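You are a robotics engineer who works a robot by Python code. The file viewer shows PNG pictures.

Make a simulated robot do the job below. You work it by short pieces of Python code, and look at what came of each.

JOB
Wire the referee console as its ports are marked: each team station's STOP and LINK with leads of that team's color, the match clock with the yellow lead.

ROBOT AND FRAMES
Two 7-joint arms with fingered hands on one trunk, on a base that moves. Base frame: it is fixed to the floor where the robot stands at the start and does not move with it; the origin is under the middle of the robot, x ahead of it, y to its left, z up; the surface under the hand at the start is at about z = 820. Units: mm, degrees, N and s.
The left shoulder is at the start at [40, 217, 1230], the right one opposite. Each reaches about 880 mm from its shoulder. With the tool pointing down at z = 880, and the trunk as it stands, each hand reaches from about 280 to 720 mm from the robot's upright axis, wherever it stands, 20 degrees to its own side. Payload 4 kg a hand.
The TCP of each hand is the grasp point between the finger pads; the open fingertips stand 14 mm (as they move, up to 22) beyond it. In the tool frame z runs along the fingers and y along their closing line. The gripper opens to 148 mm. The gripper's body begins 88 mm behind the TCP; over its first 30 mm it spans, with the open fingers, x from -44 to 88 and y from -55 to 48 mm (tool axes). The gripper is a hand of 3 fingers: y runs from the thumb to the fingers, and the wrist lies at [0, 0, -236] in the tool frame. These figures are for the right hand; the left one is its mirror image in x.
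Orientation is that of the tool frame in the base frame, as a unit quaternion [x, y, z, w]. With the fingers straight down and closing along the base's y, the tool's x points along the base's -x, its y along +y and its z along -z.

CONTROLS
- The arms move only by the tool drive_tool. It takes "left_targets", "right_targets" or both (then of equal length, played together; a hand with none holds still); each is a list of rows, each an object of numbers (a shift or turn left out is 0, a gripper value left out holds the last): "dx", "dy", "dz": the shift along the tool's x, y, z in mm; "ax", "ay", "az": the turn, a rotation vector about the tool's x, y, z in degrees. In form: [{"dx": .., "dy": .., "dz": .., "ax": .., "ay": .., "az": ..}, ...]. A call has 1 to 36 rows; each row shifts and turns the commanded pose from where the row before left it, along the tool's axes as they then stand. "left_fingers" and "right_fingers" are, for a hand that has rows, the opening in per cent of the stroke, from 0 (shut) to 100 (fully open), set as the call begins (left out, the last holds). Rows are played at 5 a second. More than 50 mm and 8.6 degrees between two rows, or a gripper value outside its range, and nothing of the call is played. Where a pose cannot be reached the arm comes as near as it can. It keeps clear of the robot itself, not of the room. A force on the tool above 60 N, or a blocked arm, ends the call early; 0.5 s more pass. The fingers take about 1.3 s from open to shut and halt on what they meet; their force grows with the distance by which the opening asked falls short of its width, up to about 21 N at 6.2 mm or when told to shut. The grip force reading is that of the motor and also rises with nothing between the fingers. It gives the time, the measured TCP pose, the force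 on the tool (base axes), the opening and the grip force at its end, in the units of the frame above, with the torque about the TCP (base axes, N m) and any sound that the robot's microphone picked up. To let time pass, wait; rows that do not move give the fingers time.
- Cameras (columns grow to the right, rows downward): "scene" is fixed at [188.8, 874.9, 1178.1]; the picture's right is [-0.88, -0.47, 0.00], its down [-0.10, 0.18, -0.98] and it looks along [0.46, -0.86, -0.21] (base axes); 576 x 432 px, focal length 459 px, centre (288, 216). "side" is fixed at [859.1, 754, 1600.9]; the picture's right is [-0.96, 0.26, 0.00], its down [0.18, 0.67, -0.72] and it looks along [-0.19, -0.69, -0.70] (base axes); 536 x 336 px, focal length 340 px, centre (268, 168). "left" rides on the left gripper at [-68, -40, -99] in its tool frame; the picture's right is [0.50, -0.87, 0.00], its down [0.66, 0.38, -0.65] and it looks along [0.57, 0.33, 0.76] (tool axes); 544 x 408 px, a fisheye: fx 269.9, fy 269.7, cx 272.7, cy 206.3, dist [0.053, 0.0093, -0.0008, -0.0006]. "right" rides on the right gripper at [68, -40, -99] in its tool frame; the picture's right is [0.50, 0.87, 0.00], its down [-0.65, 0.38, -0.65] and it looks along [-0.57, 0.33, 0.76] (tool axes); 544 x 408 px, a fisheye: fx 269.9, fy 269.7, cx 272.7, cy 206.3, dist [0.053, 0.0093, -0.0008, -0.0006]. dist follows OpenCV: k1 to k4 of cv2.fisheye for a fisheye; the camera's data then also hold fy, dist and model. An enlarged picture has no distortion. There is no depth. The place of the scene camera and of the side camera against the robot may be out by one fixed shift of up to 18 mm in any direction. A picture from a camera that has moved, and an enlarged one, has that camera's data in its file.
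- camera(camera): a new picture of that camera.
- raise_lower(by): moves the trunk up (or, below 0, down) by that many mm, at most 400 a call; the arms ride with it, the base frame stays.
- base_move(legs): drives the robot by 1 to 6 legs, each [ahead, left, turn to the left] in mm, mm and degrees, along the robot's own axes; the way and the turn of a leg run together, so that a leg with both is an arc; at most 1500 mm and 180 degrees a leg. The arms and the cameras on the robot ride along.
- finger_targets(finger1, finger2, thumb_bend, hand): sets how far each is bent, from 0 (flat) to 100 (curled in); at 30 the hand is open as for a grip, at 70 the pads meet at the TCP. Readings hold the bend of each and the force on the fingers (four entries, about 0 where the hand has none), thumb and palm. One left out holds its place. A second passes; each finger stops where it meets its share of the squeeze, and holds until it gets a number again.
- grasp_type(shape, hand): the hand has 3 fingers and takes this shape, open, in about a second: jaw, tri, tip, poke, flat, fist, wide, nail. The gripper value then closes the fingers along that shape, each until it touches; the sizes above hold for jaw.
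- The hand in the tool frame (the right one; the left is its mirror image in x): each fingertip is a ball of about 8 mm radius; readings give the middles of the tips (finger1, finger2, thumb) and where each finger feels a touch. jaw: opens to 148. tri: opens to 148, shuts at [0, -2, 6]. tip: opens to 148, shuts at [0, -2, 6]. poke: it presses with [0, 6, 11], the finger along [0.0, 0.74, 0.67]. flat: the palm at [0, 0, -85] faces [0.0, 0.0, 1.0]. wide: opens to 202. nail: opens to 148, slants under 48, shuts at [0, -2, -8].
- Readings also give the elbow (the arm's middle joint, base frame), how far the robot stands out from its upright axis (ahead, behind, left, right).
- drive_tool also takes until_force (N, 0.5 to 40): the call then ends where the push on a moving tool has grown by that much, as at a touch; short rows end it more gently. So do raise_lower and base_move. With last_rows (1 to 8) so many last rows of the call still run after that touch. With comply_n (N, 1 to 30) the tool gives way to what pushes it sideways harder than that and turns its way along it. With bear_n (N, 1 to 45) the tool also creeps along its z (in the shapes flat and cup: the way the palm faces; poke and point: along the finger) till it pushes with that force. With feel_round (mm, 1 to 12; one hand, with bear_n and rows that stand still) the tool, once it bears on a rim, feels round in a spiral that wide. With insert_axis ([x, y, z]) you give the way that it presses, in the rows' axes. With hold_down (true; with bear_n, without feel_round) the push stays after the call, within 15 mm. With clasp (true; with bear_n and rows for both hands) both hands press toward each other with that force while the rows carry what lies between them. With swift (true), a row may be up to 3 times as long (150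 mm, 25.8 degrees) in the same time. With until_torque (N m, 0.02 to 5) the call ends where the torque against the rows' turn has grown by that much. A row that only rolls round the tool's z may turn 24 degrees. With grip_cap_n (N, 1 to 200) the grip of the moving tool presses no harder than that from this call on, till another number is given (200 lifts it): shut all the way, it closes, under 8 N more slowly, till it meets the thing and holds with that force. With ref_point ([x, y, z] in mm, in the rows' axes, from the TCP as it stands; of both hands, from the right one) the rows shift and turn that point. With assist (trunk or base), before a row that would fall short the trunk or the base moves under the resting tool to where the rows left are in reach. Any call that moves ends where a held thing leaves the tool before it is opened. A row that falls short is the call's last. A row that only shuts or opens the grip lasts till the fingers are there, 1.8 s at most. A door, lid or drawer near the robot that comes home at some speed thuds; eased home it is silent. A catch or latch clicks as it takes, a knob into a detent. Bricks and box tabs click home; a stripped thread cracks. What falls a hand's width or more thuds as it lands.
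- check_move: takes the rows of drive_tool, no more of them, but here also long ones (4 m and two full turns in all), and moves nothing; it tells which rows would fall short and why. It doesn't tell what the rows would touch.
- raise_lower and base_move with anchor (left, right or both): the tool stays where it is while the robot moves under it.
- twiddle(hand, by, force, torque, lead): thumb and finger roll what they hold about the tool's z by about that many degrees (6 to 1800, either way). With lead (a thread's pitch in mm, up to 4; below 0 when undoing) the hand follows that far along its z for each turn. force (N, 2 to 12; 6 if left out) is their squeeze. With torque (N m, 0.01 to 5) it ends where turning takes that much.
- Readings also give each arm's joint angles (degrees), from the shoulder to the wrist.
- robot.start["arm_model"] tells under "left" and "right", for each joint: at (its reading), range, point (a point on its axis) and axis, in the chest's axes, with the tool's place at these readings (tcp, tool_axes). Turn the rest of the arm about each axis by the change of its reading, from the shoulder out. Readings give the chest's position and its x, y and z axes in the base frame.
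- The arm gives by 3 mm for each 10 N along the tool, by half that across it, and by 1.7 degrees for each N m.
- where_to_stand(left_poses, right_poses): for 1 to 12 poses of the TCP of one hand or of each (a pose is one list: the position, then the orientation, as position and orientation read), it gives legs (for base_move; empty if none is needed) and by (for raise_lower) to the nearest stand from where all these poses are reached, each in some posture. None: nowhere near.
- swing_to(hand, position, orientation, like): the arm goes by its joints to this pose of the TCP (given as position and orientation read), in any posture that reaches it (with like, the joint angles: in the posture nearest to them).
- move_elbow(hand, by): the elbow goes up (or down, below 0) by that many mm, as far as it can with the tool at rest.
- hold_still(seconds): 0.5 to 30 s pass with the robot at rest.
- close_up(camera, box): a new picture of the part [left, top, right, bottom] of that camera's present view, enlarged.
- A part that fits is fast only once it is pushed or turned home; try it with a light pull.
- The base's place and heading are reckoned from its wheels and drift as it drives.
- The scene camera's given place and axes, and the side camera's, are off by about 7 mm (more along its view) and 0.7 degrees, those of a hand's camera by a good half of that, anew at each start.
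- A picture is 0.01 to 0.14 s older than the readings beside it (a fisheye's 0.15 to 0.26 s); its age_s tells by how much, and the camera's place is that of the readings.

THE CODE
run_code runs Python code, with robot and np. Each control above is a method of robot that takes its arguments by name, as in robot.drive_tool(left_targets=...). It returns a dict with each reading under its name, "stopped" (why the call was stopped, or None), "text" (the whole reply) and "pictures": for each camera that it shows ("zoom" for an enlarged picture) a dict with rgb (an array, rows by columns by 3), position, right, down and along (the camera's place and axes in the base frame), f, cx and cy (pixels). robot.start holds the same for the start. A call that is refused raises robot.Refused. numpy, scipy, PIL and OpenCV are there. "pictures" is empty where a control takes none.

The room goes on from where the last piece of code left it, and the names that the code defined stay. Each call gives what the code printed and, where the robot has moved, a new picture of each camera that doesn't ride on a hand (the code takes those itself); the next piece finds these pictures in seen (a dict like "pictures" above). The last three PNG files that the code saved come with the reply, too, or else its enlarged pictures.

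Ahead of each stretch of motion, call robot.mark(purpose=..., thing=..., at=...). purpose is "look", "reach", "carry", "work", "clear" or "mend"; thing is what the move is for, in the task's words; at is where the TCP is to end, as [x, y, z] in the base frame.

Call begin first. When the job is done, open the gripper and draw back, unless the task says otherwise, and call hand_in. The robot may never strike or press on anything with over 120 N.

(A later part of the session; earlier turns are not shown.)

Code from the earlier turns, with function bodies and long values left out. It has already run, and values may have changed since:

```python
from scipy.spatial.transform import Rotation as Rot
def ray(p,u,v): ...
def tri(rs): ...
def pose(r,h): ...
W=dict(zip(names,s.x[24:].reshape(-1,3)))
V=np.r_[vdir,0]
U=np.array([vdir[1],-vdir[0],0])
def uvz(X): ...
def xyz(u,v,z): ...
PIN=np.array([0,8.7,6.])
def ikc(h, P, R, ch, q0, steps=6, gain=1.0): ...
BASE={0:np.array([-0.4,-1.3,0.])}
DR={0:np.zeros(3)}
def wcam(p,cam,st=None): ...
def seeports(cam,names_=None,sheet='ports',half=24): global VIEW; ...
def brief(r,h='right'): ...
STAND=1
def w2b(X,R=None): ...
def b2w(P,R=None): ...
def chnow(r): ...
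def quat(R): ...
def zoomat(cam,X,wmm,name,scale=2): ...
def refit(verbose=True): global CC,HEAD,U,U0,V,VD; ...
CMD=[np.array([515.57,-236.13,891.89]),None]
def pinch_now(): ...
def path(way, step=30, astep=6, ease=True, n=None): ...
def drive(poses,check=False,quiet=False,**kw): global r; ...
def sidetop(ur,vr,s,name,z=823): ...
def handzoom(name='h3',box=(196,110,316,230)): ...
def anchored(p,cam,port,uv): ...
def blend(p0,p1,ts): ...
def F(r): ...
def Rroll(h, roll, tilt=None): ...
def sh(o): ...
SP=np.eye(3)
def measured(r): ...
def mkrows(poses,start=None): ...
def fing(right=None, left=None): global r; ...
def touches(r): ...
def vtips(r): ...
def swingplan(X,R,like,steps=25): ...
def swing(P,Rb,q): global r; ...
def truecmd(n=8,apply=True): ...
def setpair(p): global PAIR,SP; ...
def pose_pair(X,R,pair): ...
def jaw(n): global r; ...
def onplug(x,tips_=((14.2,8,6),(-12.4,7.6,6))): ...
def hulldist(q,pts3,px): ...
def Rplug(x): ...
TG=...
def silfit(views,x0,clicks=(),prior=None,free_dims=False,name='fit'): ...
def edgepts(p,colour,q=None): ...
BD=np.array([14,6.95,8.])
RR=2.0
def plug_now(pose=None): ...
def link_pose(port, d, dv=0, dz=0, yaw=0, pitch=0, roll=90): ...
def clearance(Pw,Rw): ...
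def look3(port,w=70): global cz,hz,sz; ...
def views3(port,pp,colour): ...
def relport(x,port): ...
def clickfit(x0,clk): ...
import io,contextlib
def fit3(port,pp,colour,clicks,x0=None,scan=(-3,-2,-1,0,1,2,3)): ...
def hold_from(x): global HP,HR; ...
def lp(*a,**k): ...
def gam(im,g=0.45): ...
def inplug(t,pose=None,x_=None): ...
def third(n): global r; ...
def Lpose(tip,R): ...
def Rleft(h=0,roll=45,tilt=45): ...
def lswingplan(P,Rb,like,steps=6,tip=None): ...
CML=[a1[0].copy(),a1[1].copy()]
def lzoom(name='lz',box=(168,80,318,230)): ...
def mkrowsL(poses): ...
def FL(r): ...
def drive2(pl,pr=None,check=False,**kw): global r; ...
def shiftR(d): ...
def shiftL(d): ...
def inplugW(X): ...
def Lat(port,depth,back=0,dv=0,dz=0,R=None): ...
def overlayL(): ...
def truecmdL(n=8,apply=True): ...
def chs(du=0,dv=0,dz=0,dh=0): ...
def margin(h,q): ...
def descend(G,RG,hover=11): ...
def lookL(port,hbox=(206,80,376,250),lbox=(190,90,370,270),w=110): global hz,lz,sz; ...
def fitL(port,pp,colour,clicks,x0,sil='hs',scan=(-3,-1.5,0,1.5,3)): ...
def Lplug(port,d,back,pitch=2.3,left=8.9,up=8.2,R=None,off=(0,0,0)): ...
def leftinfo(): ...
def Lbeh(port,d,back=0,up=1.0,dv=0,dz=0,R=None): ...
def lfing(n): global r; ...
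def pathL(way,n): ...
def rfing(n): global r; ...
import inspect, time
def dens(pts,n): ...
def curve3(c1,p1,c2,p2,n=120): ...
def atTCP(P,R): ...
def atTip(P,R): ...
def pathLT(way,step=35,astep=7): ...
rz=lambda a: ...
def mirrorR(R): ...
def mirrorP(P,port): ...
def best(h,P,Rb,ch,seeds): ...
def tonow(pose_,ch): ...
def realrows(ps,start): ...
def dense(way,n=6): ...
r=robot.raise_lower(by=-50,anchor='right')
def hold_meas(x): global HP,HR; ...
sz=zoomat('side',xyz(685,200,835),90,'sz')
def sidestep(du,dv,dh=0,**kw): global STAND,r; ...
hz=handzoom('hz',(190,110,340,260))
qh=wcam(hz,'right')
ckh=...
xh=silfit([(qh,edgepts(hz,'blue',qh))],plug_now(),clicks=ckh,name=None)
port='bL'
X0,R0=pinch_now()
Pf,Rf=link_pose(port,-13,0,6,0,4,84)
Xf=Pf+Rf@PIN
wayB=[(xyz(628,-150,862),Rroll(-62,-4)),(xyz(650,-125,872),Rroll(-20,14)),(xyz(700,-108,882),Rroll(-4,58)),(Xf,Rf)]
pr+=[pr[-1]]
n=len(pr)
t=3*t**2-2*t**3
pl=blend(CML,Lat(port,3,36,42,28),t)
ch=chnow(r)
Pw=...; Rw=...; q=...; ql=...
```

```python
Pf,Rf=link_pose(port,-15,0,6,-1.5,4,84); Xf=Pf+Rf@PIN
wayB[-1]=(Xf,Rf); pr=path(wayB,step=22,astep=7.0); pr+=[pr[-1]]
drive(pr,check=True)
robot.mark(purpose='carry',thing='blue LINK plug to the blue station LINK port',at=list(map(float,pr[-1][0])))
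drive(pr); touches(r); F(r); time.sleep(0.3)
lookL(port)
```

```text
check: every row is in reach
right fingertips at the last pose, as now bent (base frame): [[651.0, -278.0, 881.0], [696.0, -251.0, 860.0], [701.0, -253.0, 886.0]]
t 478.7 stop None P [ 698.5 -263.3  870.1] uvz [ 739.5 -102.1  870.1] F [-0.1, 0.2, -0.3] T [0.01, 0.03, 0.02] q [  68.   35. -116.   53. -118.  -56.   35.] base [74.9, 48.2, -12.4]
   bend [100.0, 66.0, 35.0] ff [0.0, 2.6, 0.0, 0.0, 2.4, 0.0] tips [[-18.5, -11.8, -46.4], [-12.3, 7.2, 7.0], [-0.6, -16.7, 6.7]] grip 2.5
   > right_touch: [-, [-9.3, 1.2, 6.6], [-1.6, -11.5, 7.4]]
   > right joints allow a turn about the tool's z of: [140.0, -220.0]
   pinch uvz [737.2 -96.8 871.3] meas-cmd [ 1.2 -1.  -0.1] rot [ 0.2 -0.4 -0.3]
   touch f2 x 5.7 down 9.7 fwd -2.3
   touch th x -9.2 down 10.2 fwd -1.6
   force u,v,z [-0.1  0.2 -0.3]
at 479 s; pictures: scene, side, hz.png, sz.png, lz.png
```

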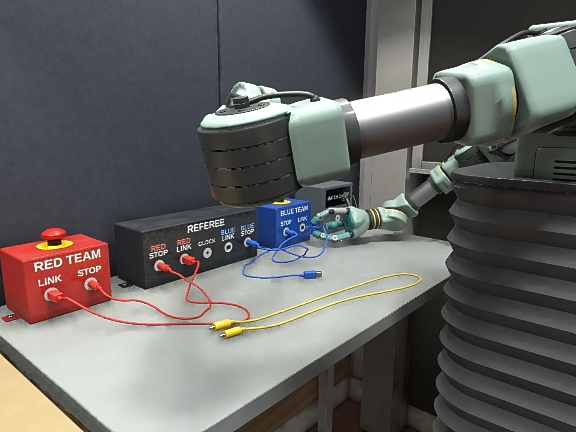

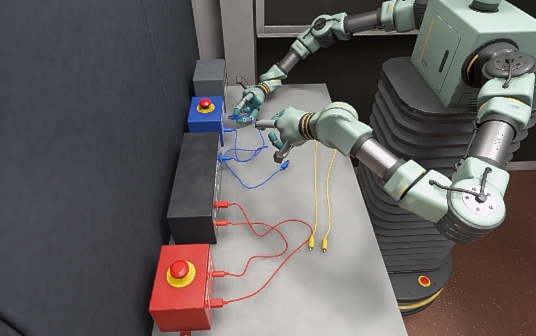

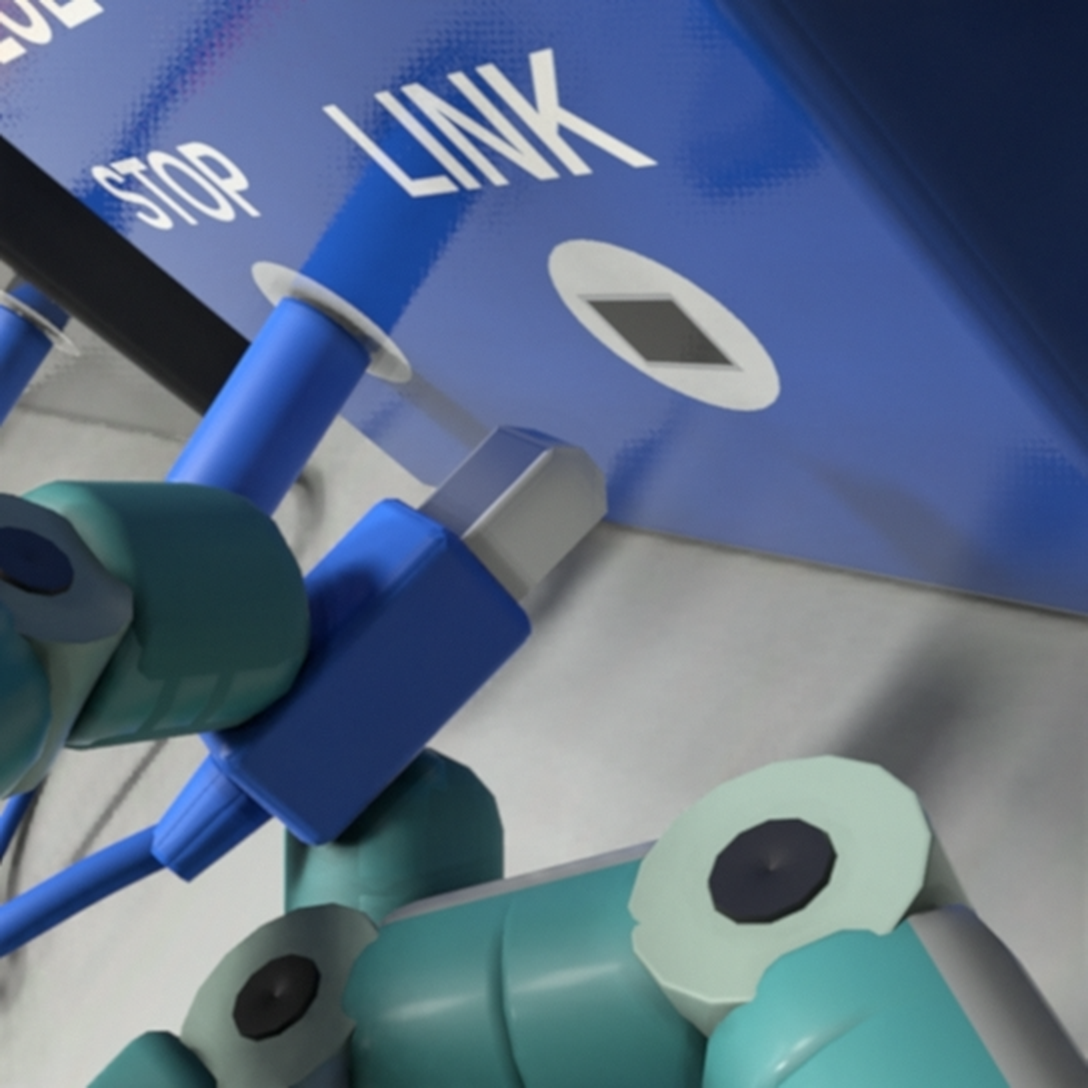

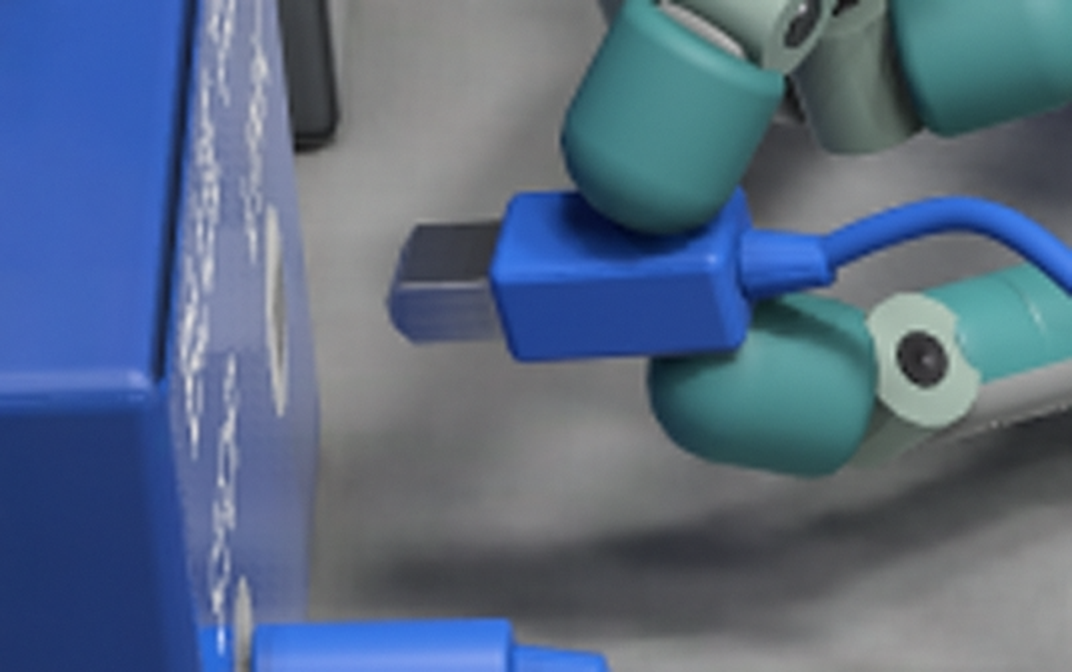

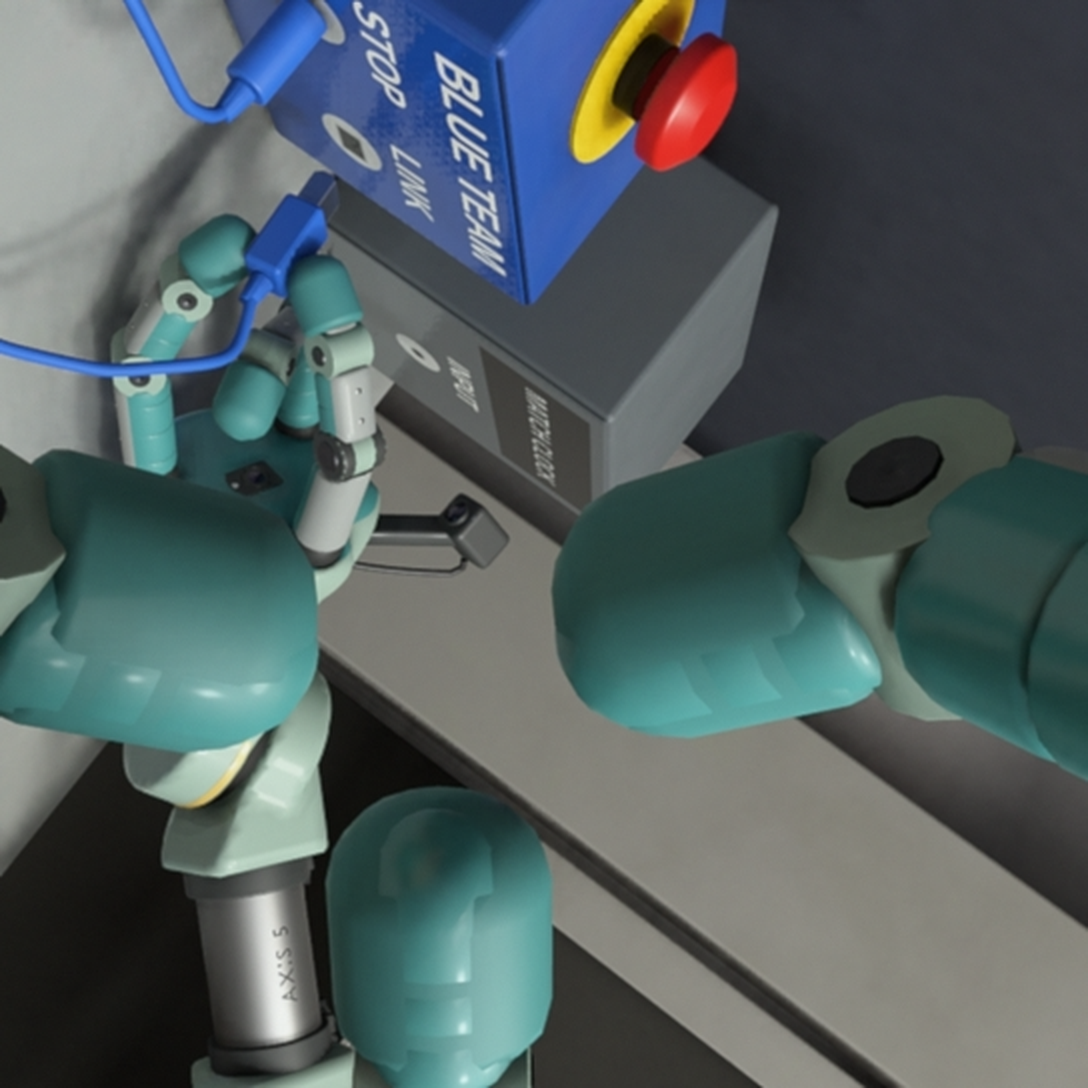

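```python
lz=zoomat('left',W[port]-U*28,100,'lz'); cz=zoomat('scene',W[port]-U*30,100,'cz')
k1=zoomat('scene',xyz(680,-220,860),330,'k1')
print(np.round(TG,1).tolist(),BD,RR)
```

```text
[[14.0, 4.0, 6.0], [14.0, -4.0, 6.0], [14.0, 4.0, -6.0], [14.0, -4.0, -6.0], [24.6, 4.0, 6.0], [24.6, -4.0, 6.0], [24.6, 4.0, -6.0], [24.6, -4.0, -6.0], [26.5, 2.0, 6.0], [26.5, -2.0, 6.0], [26.5, 2.0, -6.0], [26.5, -2.0, -6.0]] [14.  7.  8.] 2.0
at 479 s; pictures: lz.png, cz.png, k1.png
```

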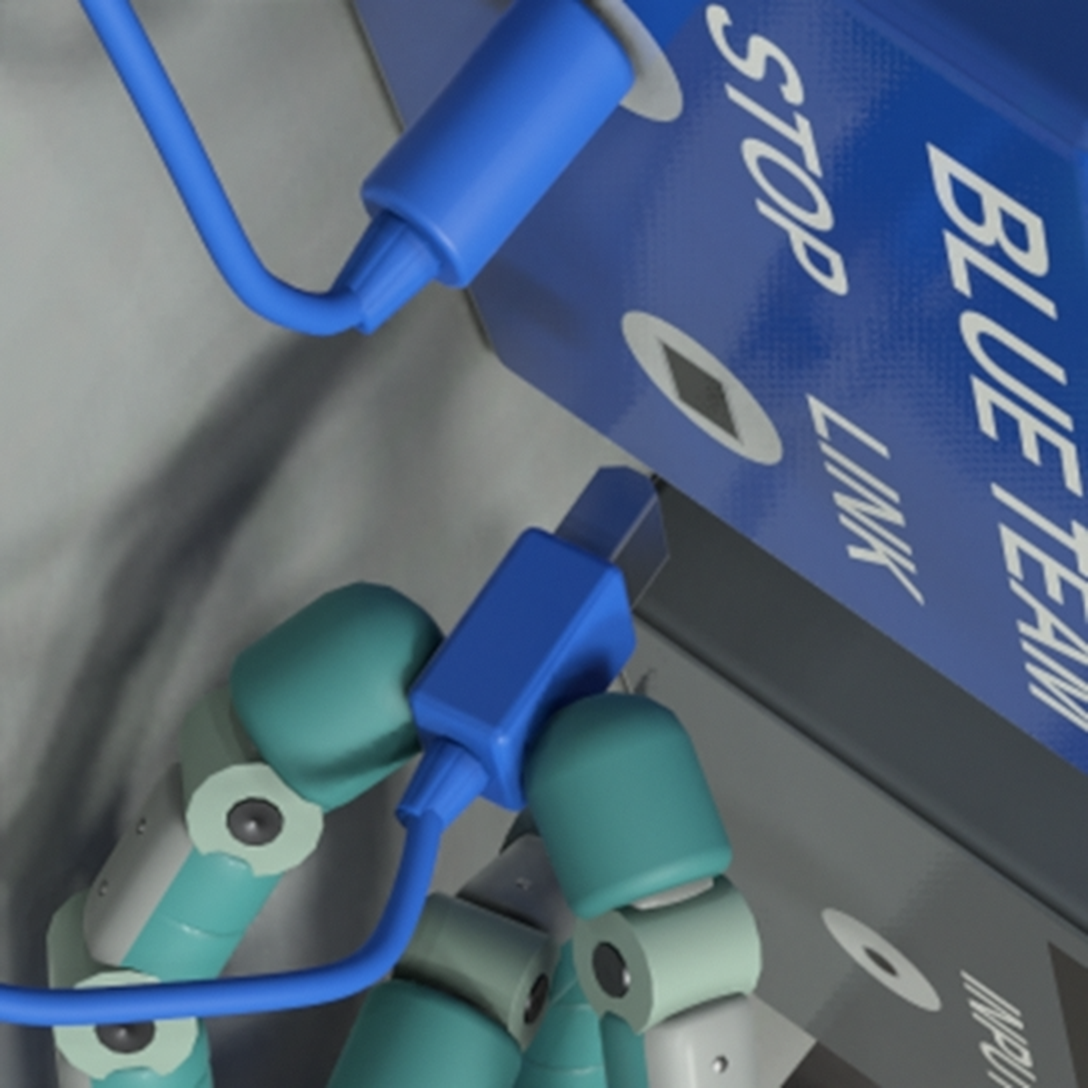

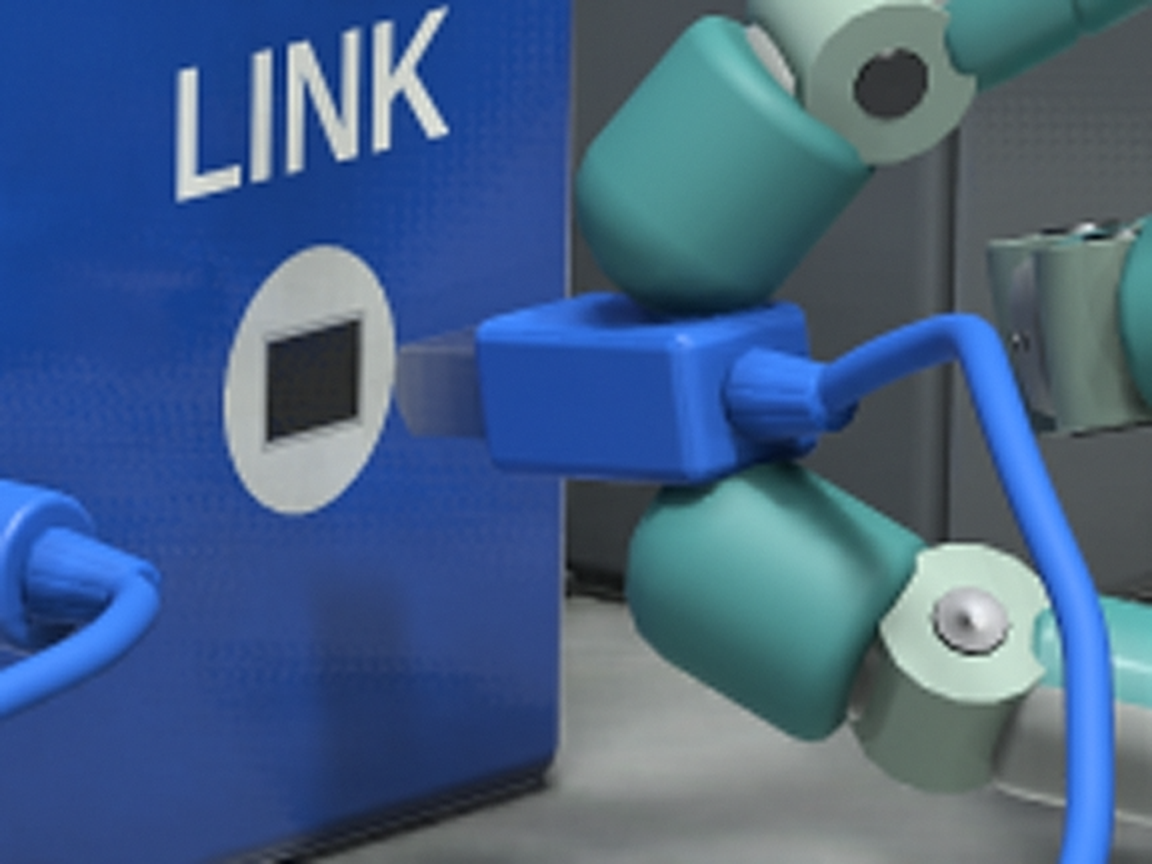

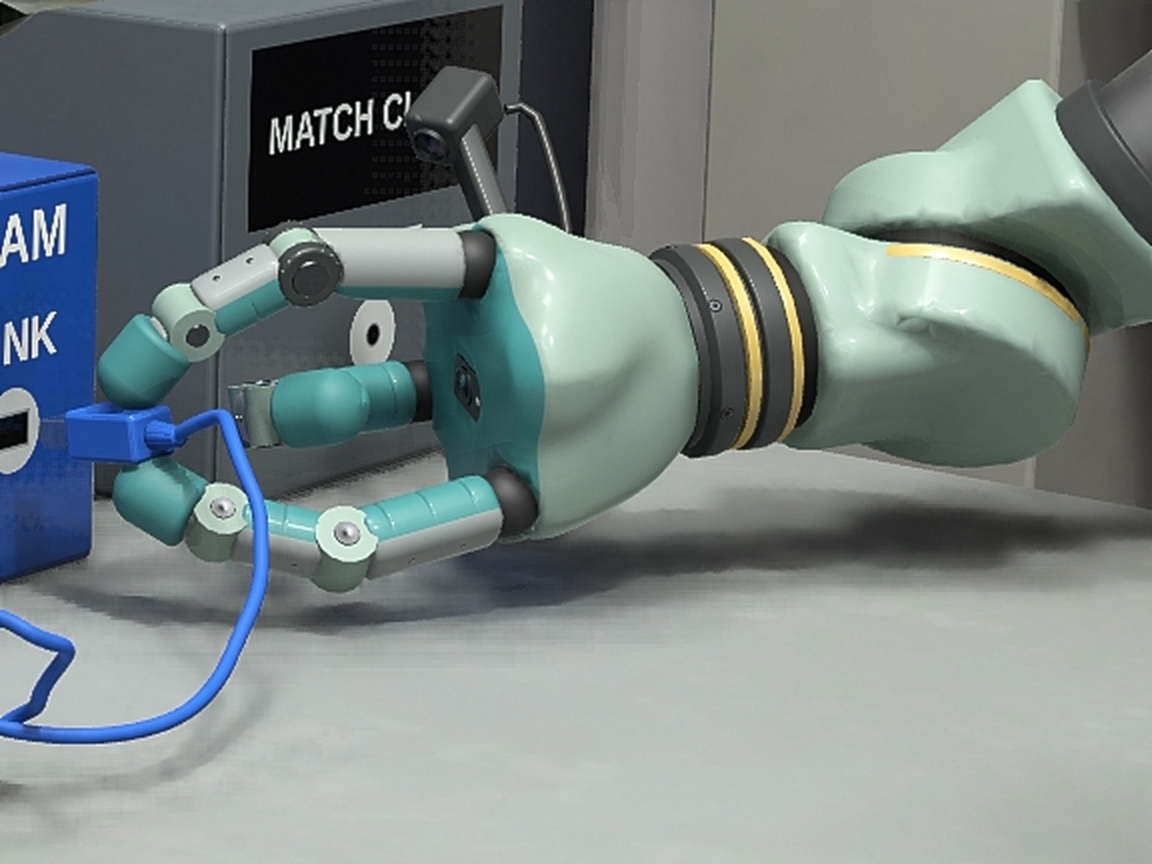

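```python
def fit4(port,views,clicks,x0,sil='',colour='blue',main='h',scan=(-3,-1.5,0,1.5,3)):
    # views: key -> (picture, camera, port px)
    cm0={k:anchored(p_,c,port,uv) for k,(p_,c,uv) in views.items()}
    ep={k:edgepts(views[k][0],colour) for k in sil}; best_=[]
    for s in scan:
        cm=dict(cm0)
        if main in cm:
            q=dict(cm[main]); d=W[port]-q['position']; q['position']=q['position']+d/np.linalg.norm(d)*s; cm[main]=q
        ck=[(cm[c],pt,px,0.5 if pt[0]<0 else 0.25) for c,pt,px in clicks]; vs=[(cm[k],ep[k]) for k in sil]
        with contextlib.redirect_stdout(io.StringIO()):
            x=clickfit(x0,ck)
            if vs: x=silfit(vs,x,clicks=ck,name=None)
        cost=sum(np.sum(np.cross(xyz(*x[:3])+Rplug(x)@np.array(pt,float)-ray(q,*px)[0],ray(q,*px)[1])**2) for q,pt,px,_ in ck)
        best_.append((cost,s,x,cm,ck,vs))
    print([(b[1],round(float(b[0]),1)) for b in best_]); _,s,x,cm,ck,vs=min(best_,key=lambda b:b[0])
    print('clicks only',end=' '); x1=clickfit(x0,ck); relport(x1,port)
    if vs: x=silfit(vs,x,clicks=ck,name=None); relport(x,port)
    print('   misses',[round(float(np.linalg.norm(np.cross(xyz(*x[:3])+Rplug(x)@np.array(pt,float)-ray(q,*px)[0],ray(q,*px)[1]))),1) for q,pt,px,_ in ck])
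    return x,cm
cl=[('h',(24.6,4,6),(548,450)),('h',(24.6,4,-6),(500,427)),('h',(24.6,-4,6),(607,513)),('h',(14,4,6),(463,535)),('h',(14,-4,6),(524,597)),('h',(-23,0,0),(168,862)),
 ('s',(24.6,4,6),(415,225)),('s',(24.6,4,-6),(398,281)),('s',(24.6,-4,-6),(413,342)),('s',(-23,0,0),(827,258)),
 ('l',(24.6,4,-6),(657,497)),('l',(24.6,-4,-6),(598,468)),('l',(24.6,4,6),(668,560)),('l',(14,4,-6),(612,561)),('l',(14,-4,-6),(556,532)),('l',(-23,0,0),(421,817)),
 ('c',(24.6,4,-6),(407,348)),('c',(24.6,-4,-6),(413,435)),('c',(-23,0,0),(836,397))]
x,cm=fit4(port,{'h':(hz,'right',(658,330)),'s':(sz,'side',(277,311)),'l':(lz,'left',(700,389)),'c':(cz,'scene',(313,381))},cl,plug_now(),sil='hslc')
print('by hold',plug_now(CMD)); hold_from(x); print('tips in plug',[(HR.T@(t-HP)).round(1).tolist() for t in vtips(r)[1:]])
for roll,pitch in ((87.5,2.3),(86,3.5),(85,4)):
    Pw,Rw=link_pose(port,3,roll=roll,pitch=pitch); print(clearance(Pw,Rw),'cam',uvz(Pw+Rw@SP.T@np.array([68,-40,-99])))
```

```text
right port residual [-0.9  0.7  0.5]
   side port residual [ 0.3  0.5 -0.6]
   left port residual [0.9 0.3 0.1]
   scene port residual [0.3 0.2 0.2]
[(-3, 16.1), (-1.5, 12.0), (0, 10.0), (1.5, 6.1), (3, 5.2)]
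clicks only clickfit [745.7 -94.4 870.9  -8.9   8.3  88.3] 1.0
   tip - port uvz [-14.2  -1.7   2.3]
centre [745.6 -93.9 870.9] head -9.1 pitch 8.0 roll 87.9 sd [0.  0.  0.  0.3 0.1 0.3] n [73, 101, 72, 64] rms 0.87 
   tip - port uvz [-14.3  -1.3   2.4]
   misses [0.4, 0.9, 0.3, 0.4, 0.8, 0.4, 0.6, 0.6, 0.3, 0.6, 0.6, 0.6, 0.6, 0.3, 0.5, 0.4, 0.3, 0.4, 0.4]
by hold [744.4 -96.1 872.6  -1.5   4.   84. ]
   plug in hand: x -2.1 down 2.3 fwd 9.6 ypr [ 8.1 -8.7 -4.1]
tips in plug [[-9.2, -13.5, 2.9], [-7.2, 13.1, 3.7]]
{'PIP': 3.2, 'DIP': 13.7, 'MCP': 11.5, 'palm': 4.8, 'wrist': 7.2} cam [ 761.6 -216.2  932.9]
{'PIP': 5.7, 'DIP': 15.2, 'MCP': 15.5, 'palm': 9.5, 'wrist': 15.8} cam [ 763.2 -214.4  936.6]
{'PIP': 7.0, 'DIP': 15.8, 'MCP': 17.8, 'palm': 12.2, 'wrist': 20.9} cam [ 764.  -213.1  938.8]
at 479 s; pictures: none, as the robot has not moved
```

```python
qc,ql_,qs=cm['c'],cm['l'],cm['s']
def inport(X): return uvz(X-W[port]).round(1)
for nm,a_,b_ in (('thumb DIP pin',(890,85),(612,968)),('f2 DIP pin',(968,620),(255,820))):
    X,e=tri([ray(qc,*a_),ray(ql_,*b_)]); print(nm,inport(X),np.round(e,1))
Pw,Rw=b2w(*CMD); print([inport(Pw+Rw@t) for t in vtips(r)])
A=curve3(qc,[(836,392),(900,345),(960,328),(990,350),(1030,470),(1075,590),(1090,720),(1085,860)],ql_,[(421,817),(415,880),(395,940),(350,975),(250,998),(120,1006),(0,1005)],30)
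print(np.round(np.array(A)[::2,:3]-uvz(W[port]),0).tolist())
tv=sidetop((600,790),(-220,40),4,'tv')
```

```text
thumb DIP pin [-62.2  -1.1  36. ] [0.2 0.2]
f2 DIP pin [-73.2   0.7  -9. ] [0.2 0.2]
[array([-89.6, -34.8,  16.7]), array([-51.6,   1.2,  -5.8]), array([-46. ,   0.5,  20.2])]
[[-65.0, 7.0, 12.0], [-69.0, 9.0, 15.0], [-73.0, 9.0, 17.0], [-77.0, 11.0, 19.0], [-81.0, 11.0, 18.0], [-85.0, 15.0, 18.0], [-89.0, 19.0, 17.0], [-93.0, 23.0, 16.0], [-96.0, 24.0, 13.0], [-99.0, 28.0, 12.0], [-102.0, 28.0, 9.0], [-105.0, 31.0, 8.0], [-107.0, 32.0, 5.0], [-110.0, 36.0, 4.0], [-112.0, 38.0, 1.0], [-112.0, 34.0, -3.0], [-111.0, 32.0, -6.0], [-110.0, 29.0, -9.0], [-109.0, 27.0, -12.0]]
at 479 s; pictures: tv.png
```

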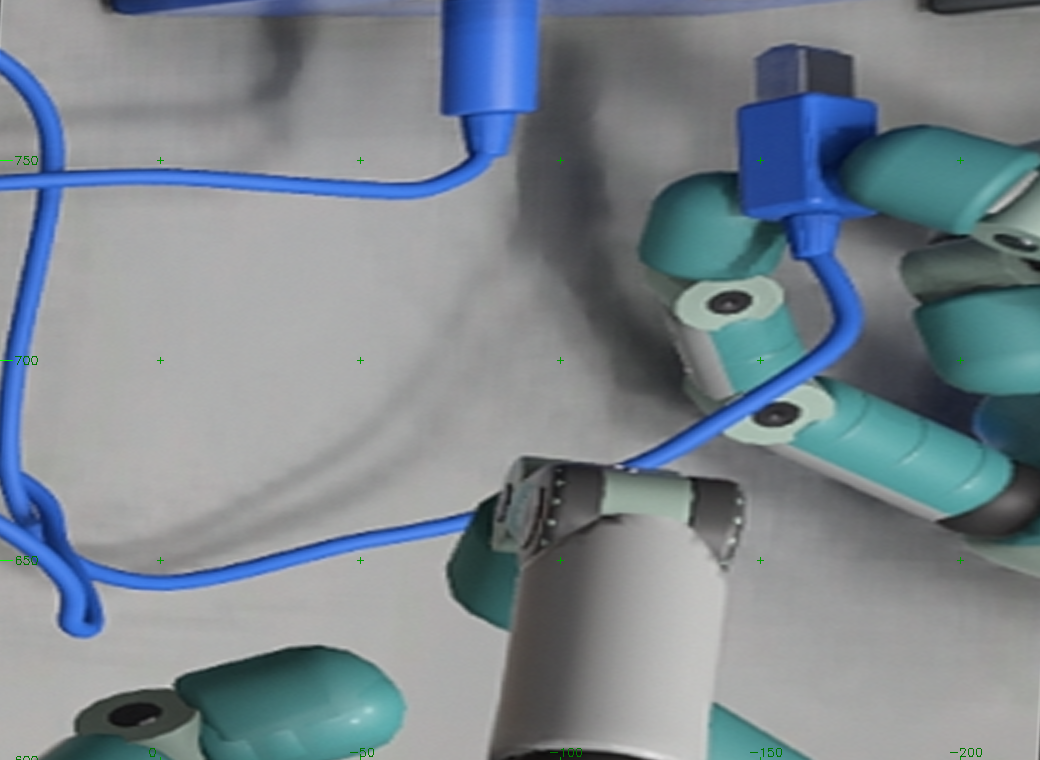

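```python
P,Rb=Lat(port,3,48,52,42)
print(uvz(b2w(P)))
a2=lswingplan(P,Rb,[58,12,-78,74,27,-40,-67],4)
```

```text
[692.  -25.  913.2]
q [ 57.  15. -76.  92.  32. -57. -60.] 0.0 elbow [ 409.  346. 1022.]
   tcp [ 636  223 1063] cam [ 622  347 1085] wrist [ 501  376 1181] elbow [ 306  571 1133]
   tcp [ 625  152 1083] cam [ 635  279 1082] wrist [ 516  347 1159] elbow [ 328  550 1118]
   tcp [ 626  103 1111] cam [ 647  225 1087] wrist [ 528  315 1138] elbow [ 348  526 1102]
   tcp [ 643   72 1132] cam [ 661  189 1088] wrist [ 537  282 1117] elbow [ 365  500 1087]
   tcp [ 671   53 1133] cam [ 677  166 1078] wrist [ 542  246 1097] elbow [ 379  472 1072]
   tcp [ 702   38 1108] cam [ 688  151 1053] wrist [ 543  209 1078] elbow [ 391  442 1058]
   tcp [ 723   21 1057] cam [ 688  135 1015] wrist [ 541  171 1060] elbow [ 400  411 1045]
   tcp [722   0 988] cam [675 117 973] wrist [ 535  132 1045] elbow [ 406  379 1033]
   tcp [692 -25 913] cam [650  93 935] wrist [ 525   93 1031] elbow [ 409  346 1022]
at 479 s; pictures: none, as the robot has not moved
```

```python
P,Rb=Lat(port,3,62,58,48)
with contextlib.redirect_stdout(io.StringIO()): a2=lswingplan(P,Rb,[58,12,-78,74,27,-40,-67],4)
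robot.mark(purpose='reach',thing='rear of the blue LINK plug, to press it in with a left fingertip',at=list(map(float,Lplug(port,-1.5,4.5)[0])))
r=robot.finger_targets(finger1=61,finger2=61,thumb_bend=100,hand='left'); print(r['left_bend'],r['left_fingertips'],r['left_shape'])
r=robot.swing_to(hand='left',position=list(map(float,P)),orientation=quat(Rb),like=list(map(float,a2[2]))); CML[:]=[P,Rb]; brief(r,'left')
lfing(69); print(r['left_fingertips'],r['right_finger forces'])
truecmdL(); truecmd(); print('L meas-cmd',uvz(pose(r,'left')[0]-CML[0]),np.degrees(Rot.from_matrix(pose(r,'left')[1]@CML[1].T).as_rotvec()),'R',uvz(measured(r)[0]-CMD[0]))
hz=handzoom('hz',(206,80,376,250)); sz=zoomat('side',W[port]-U*30+V*5,110,'sz'); lz=zoomat('left',W[port]-U*28,100,'lz')
```

```text
[64.0, 64.0, 99.0] [[-17.6, 9.6, 2.9], [18.2, 9.1, 2.8], [-0.3, 25.6, -37.4]] fingers
t 484.9 stop None P [ 659.2 -164.5  919.2] uvz [679.3 -14.5 919.2] F [-0.1, 0.8, -0.4] T [0.01, 0.0, -0.01] q [ 57.  17. -75.  98.  32. -61. -58.] base [74.9, 48.2, -12.4]
   bend [61.0, 61.0, 100.0] ff [0.1, 0.0, 0.0, 0.1, 0.0, 0.0] tips [[-21.3, 13.0, 5.4], [21.1, 12.5, 5.4], [0.0, 28.0, -39.0]] grip 0.1
   > right_touch: [-, [-9.1, 1.1, 6.6], [-2.0, -11.4, 7.6]]
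   t 485.7 [68.0, 68.0, 100.0] [[-8.9, 4.3, 5.5], [9.4, 6.8, 6.1]]
   left force u,v,z [ 0.  -0.1  0.3] ff [0.1, 0.0, 0.1, 0.1, 0.0, 0.1] touch None
[[-8.9, 4.3, 5.5], [9.4, 6.8, 6.1], [0.0, 28.0, -39.0]] [0.0, 2.6, 0.0, 0.1, 2.4, 0.0]
   true left cmd - CML [ 0.2 -0.  -0.1] sd 0.28
   true cmd - CMD [0.7 0.2 0.6] sd 0.29
L meas-cmd [1.9 0.2 0.3] [ 0.2  0.1 -0.2] R [ 2.2 -0.6 -0.9]
at 486 s; pictures: scene, side, hz.png, sz.png, lz.png
```

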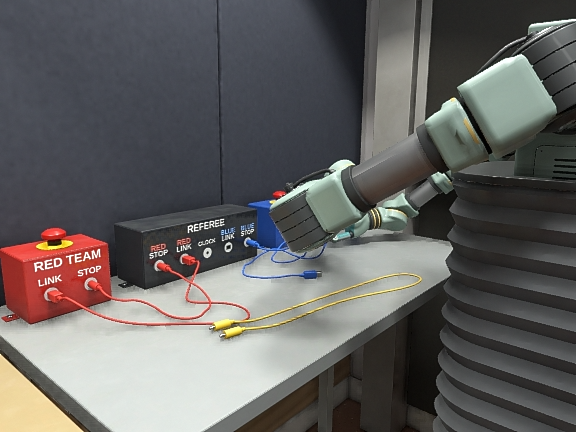

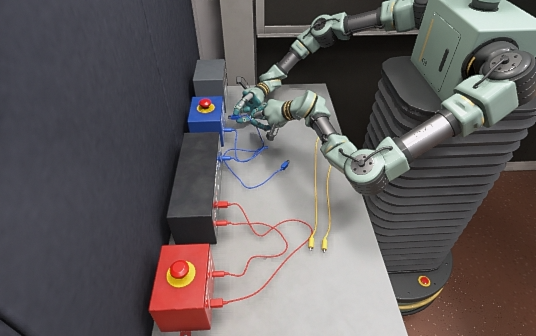

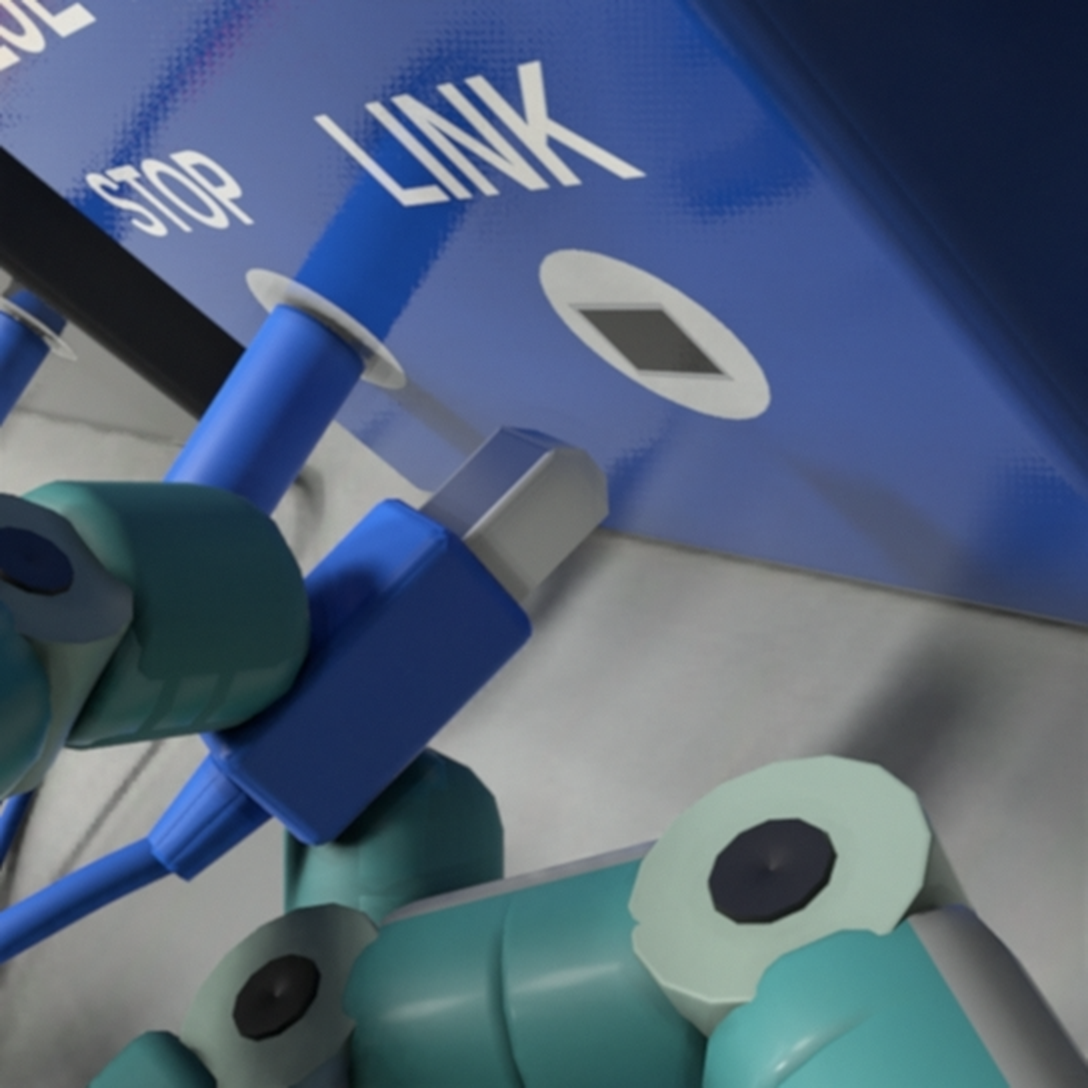

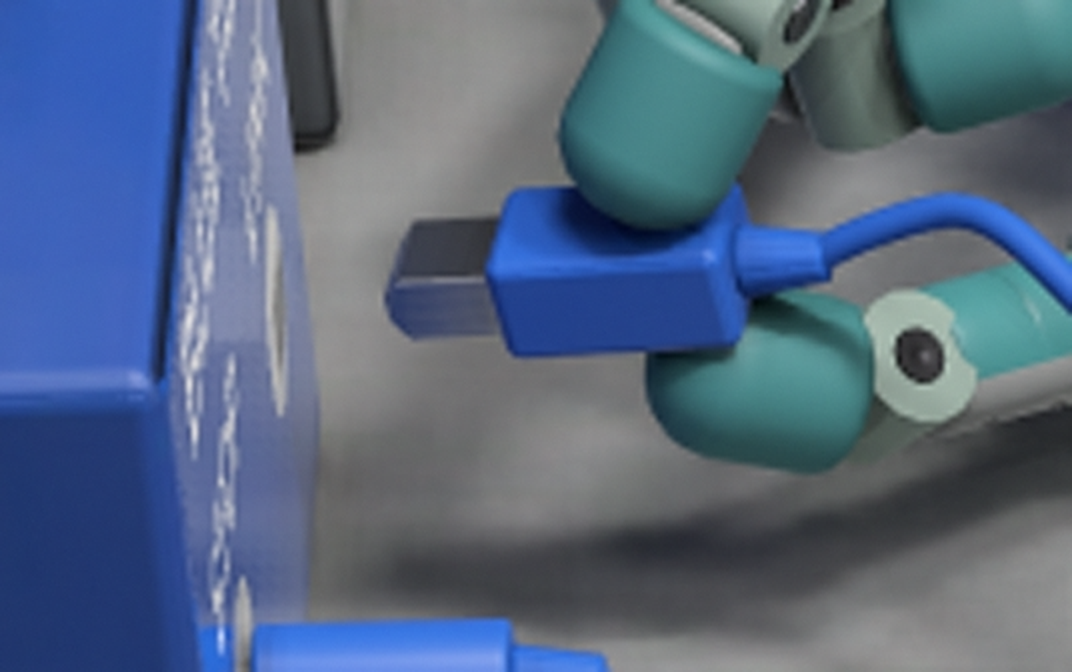

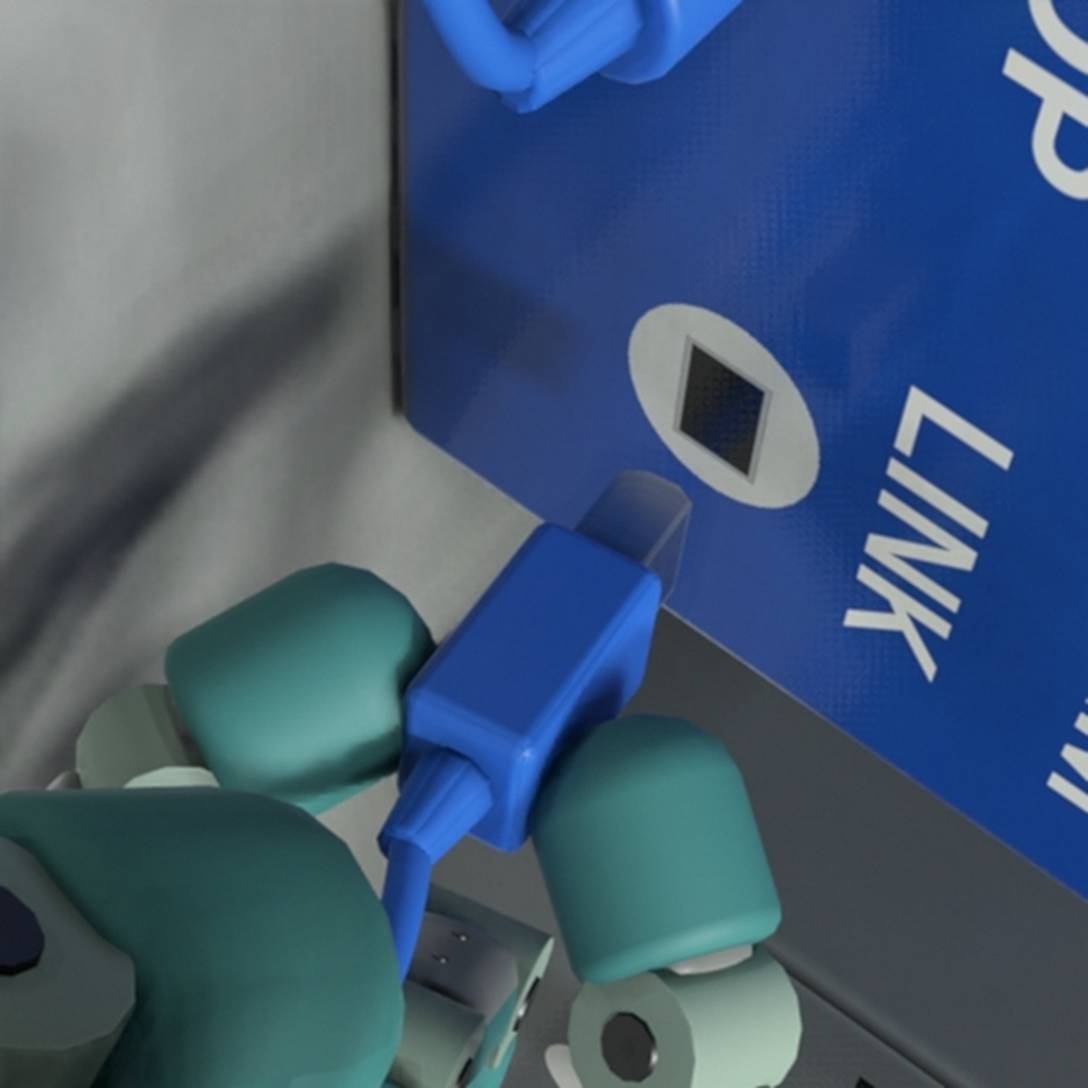

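```python
tgR=lp(port,-1.8,0.3,0.1,-2.5,3.5,87); midR=lp(port,-7,0.4,0.8,-3,4,87)
pr=blend(CMD,midR,[.2,.5,.8,1])+blend(midR,tgR,[.4,.75,.95,1,1,1])
midL=Lplug(port,-1.5,15,pitch=3.5,left=22,up=17); tgL=Lplug(port,-1.5,5,pitch=3.5,left=9.9,up=8.0,off=(-1.5,0,0))
pl=blend(CML,midL,[.1,.35,.65,.88,1])+blend(midL,tgL,[.5,.85,1,1,1])
drive2(pl,pr,check=True)
drive2(pl,pr); touches(r); time.sleep(0.3)
def lookB():
    global hz,sz,lz
    hz=handzoom('hz',(206,80,376,250)); sz=zoomat('side',W[port]-U*30+V*5,110,'sz'); lz=zoomat('left',W[port]-U*24,80,'lz')
lookB()
```

```text
check: every row is in reach
left fingertips at the last pose, as now bent (base frame): [[695.0, -230.0, 864.0], [692.0, -243.0, 876.0], [649.0, -215.0, 881.0]]
right fingertips at the last pose, as now bent (base frame): [[664.0, -288.0, 874.0], [707.0, -257.0, 855.0], [711.0, -258.0, 881.0]]
t 488.9 stop None P [ 693.9 -229.5  875.1] uvz [727.5 -70.2 875.1] F [0.3, 0.0, 0.4] T [0.0, -0.02, 0.01] q [ 58.   5. -78.  73.  27. -46. -64.] base [74.9, 48.2, -12.4]
   bend [69.0, 69.0, 100.0] ff [0.0, 0.1, 0.0, 0.1, 0.1, 0.0] tips [[-8.3, 5.4, 5.7], [8.2, 5.3, 5.7], [-0.1, 27.3, -41.0]] grip 0.1
   > right_touch: [-, [-9.3, 0.7, 7.5], [-1.7, -10.8, 7.4]]
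   > left joints allow a turn about the tool's z of: [200.0, -120.0]
   > right joints allow a turn about the tool's z of: [110.0, -230.0]
   left meas-cmd [-0.8  0.9 -0.3] | right [ 3.5 -2.1 -2.7] ff [0.0, 2.6, 0.0, 0.1, 2.4, 0.1]
   left force u,v,z [0.2 0.1 0.1] ff [0.0, 0.1, 0.0, 0.1, 0.1, 0.0] touch None
   force u,v,z [-0.1  0.1 -0.2]
   touch f2 x 5.3 down 10.6 fwd -2.0
   touch th x -8.5 down 10.0 fwd -1.4
at 489 s; pictures: scene, side, hz.png, sz.png, lz.png
```

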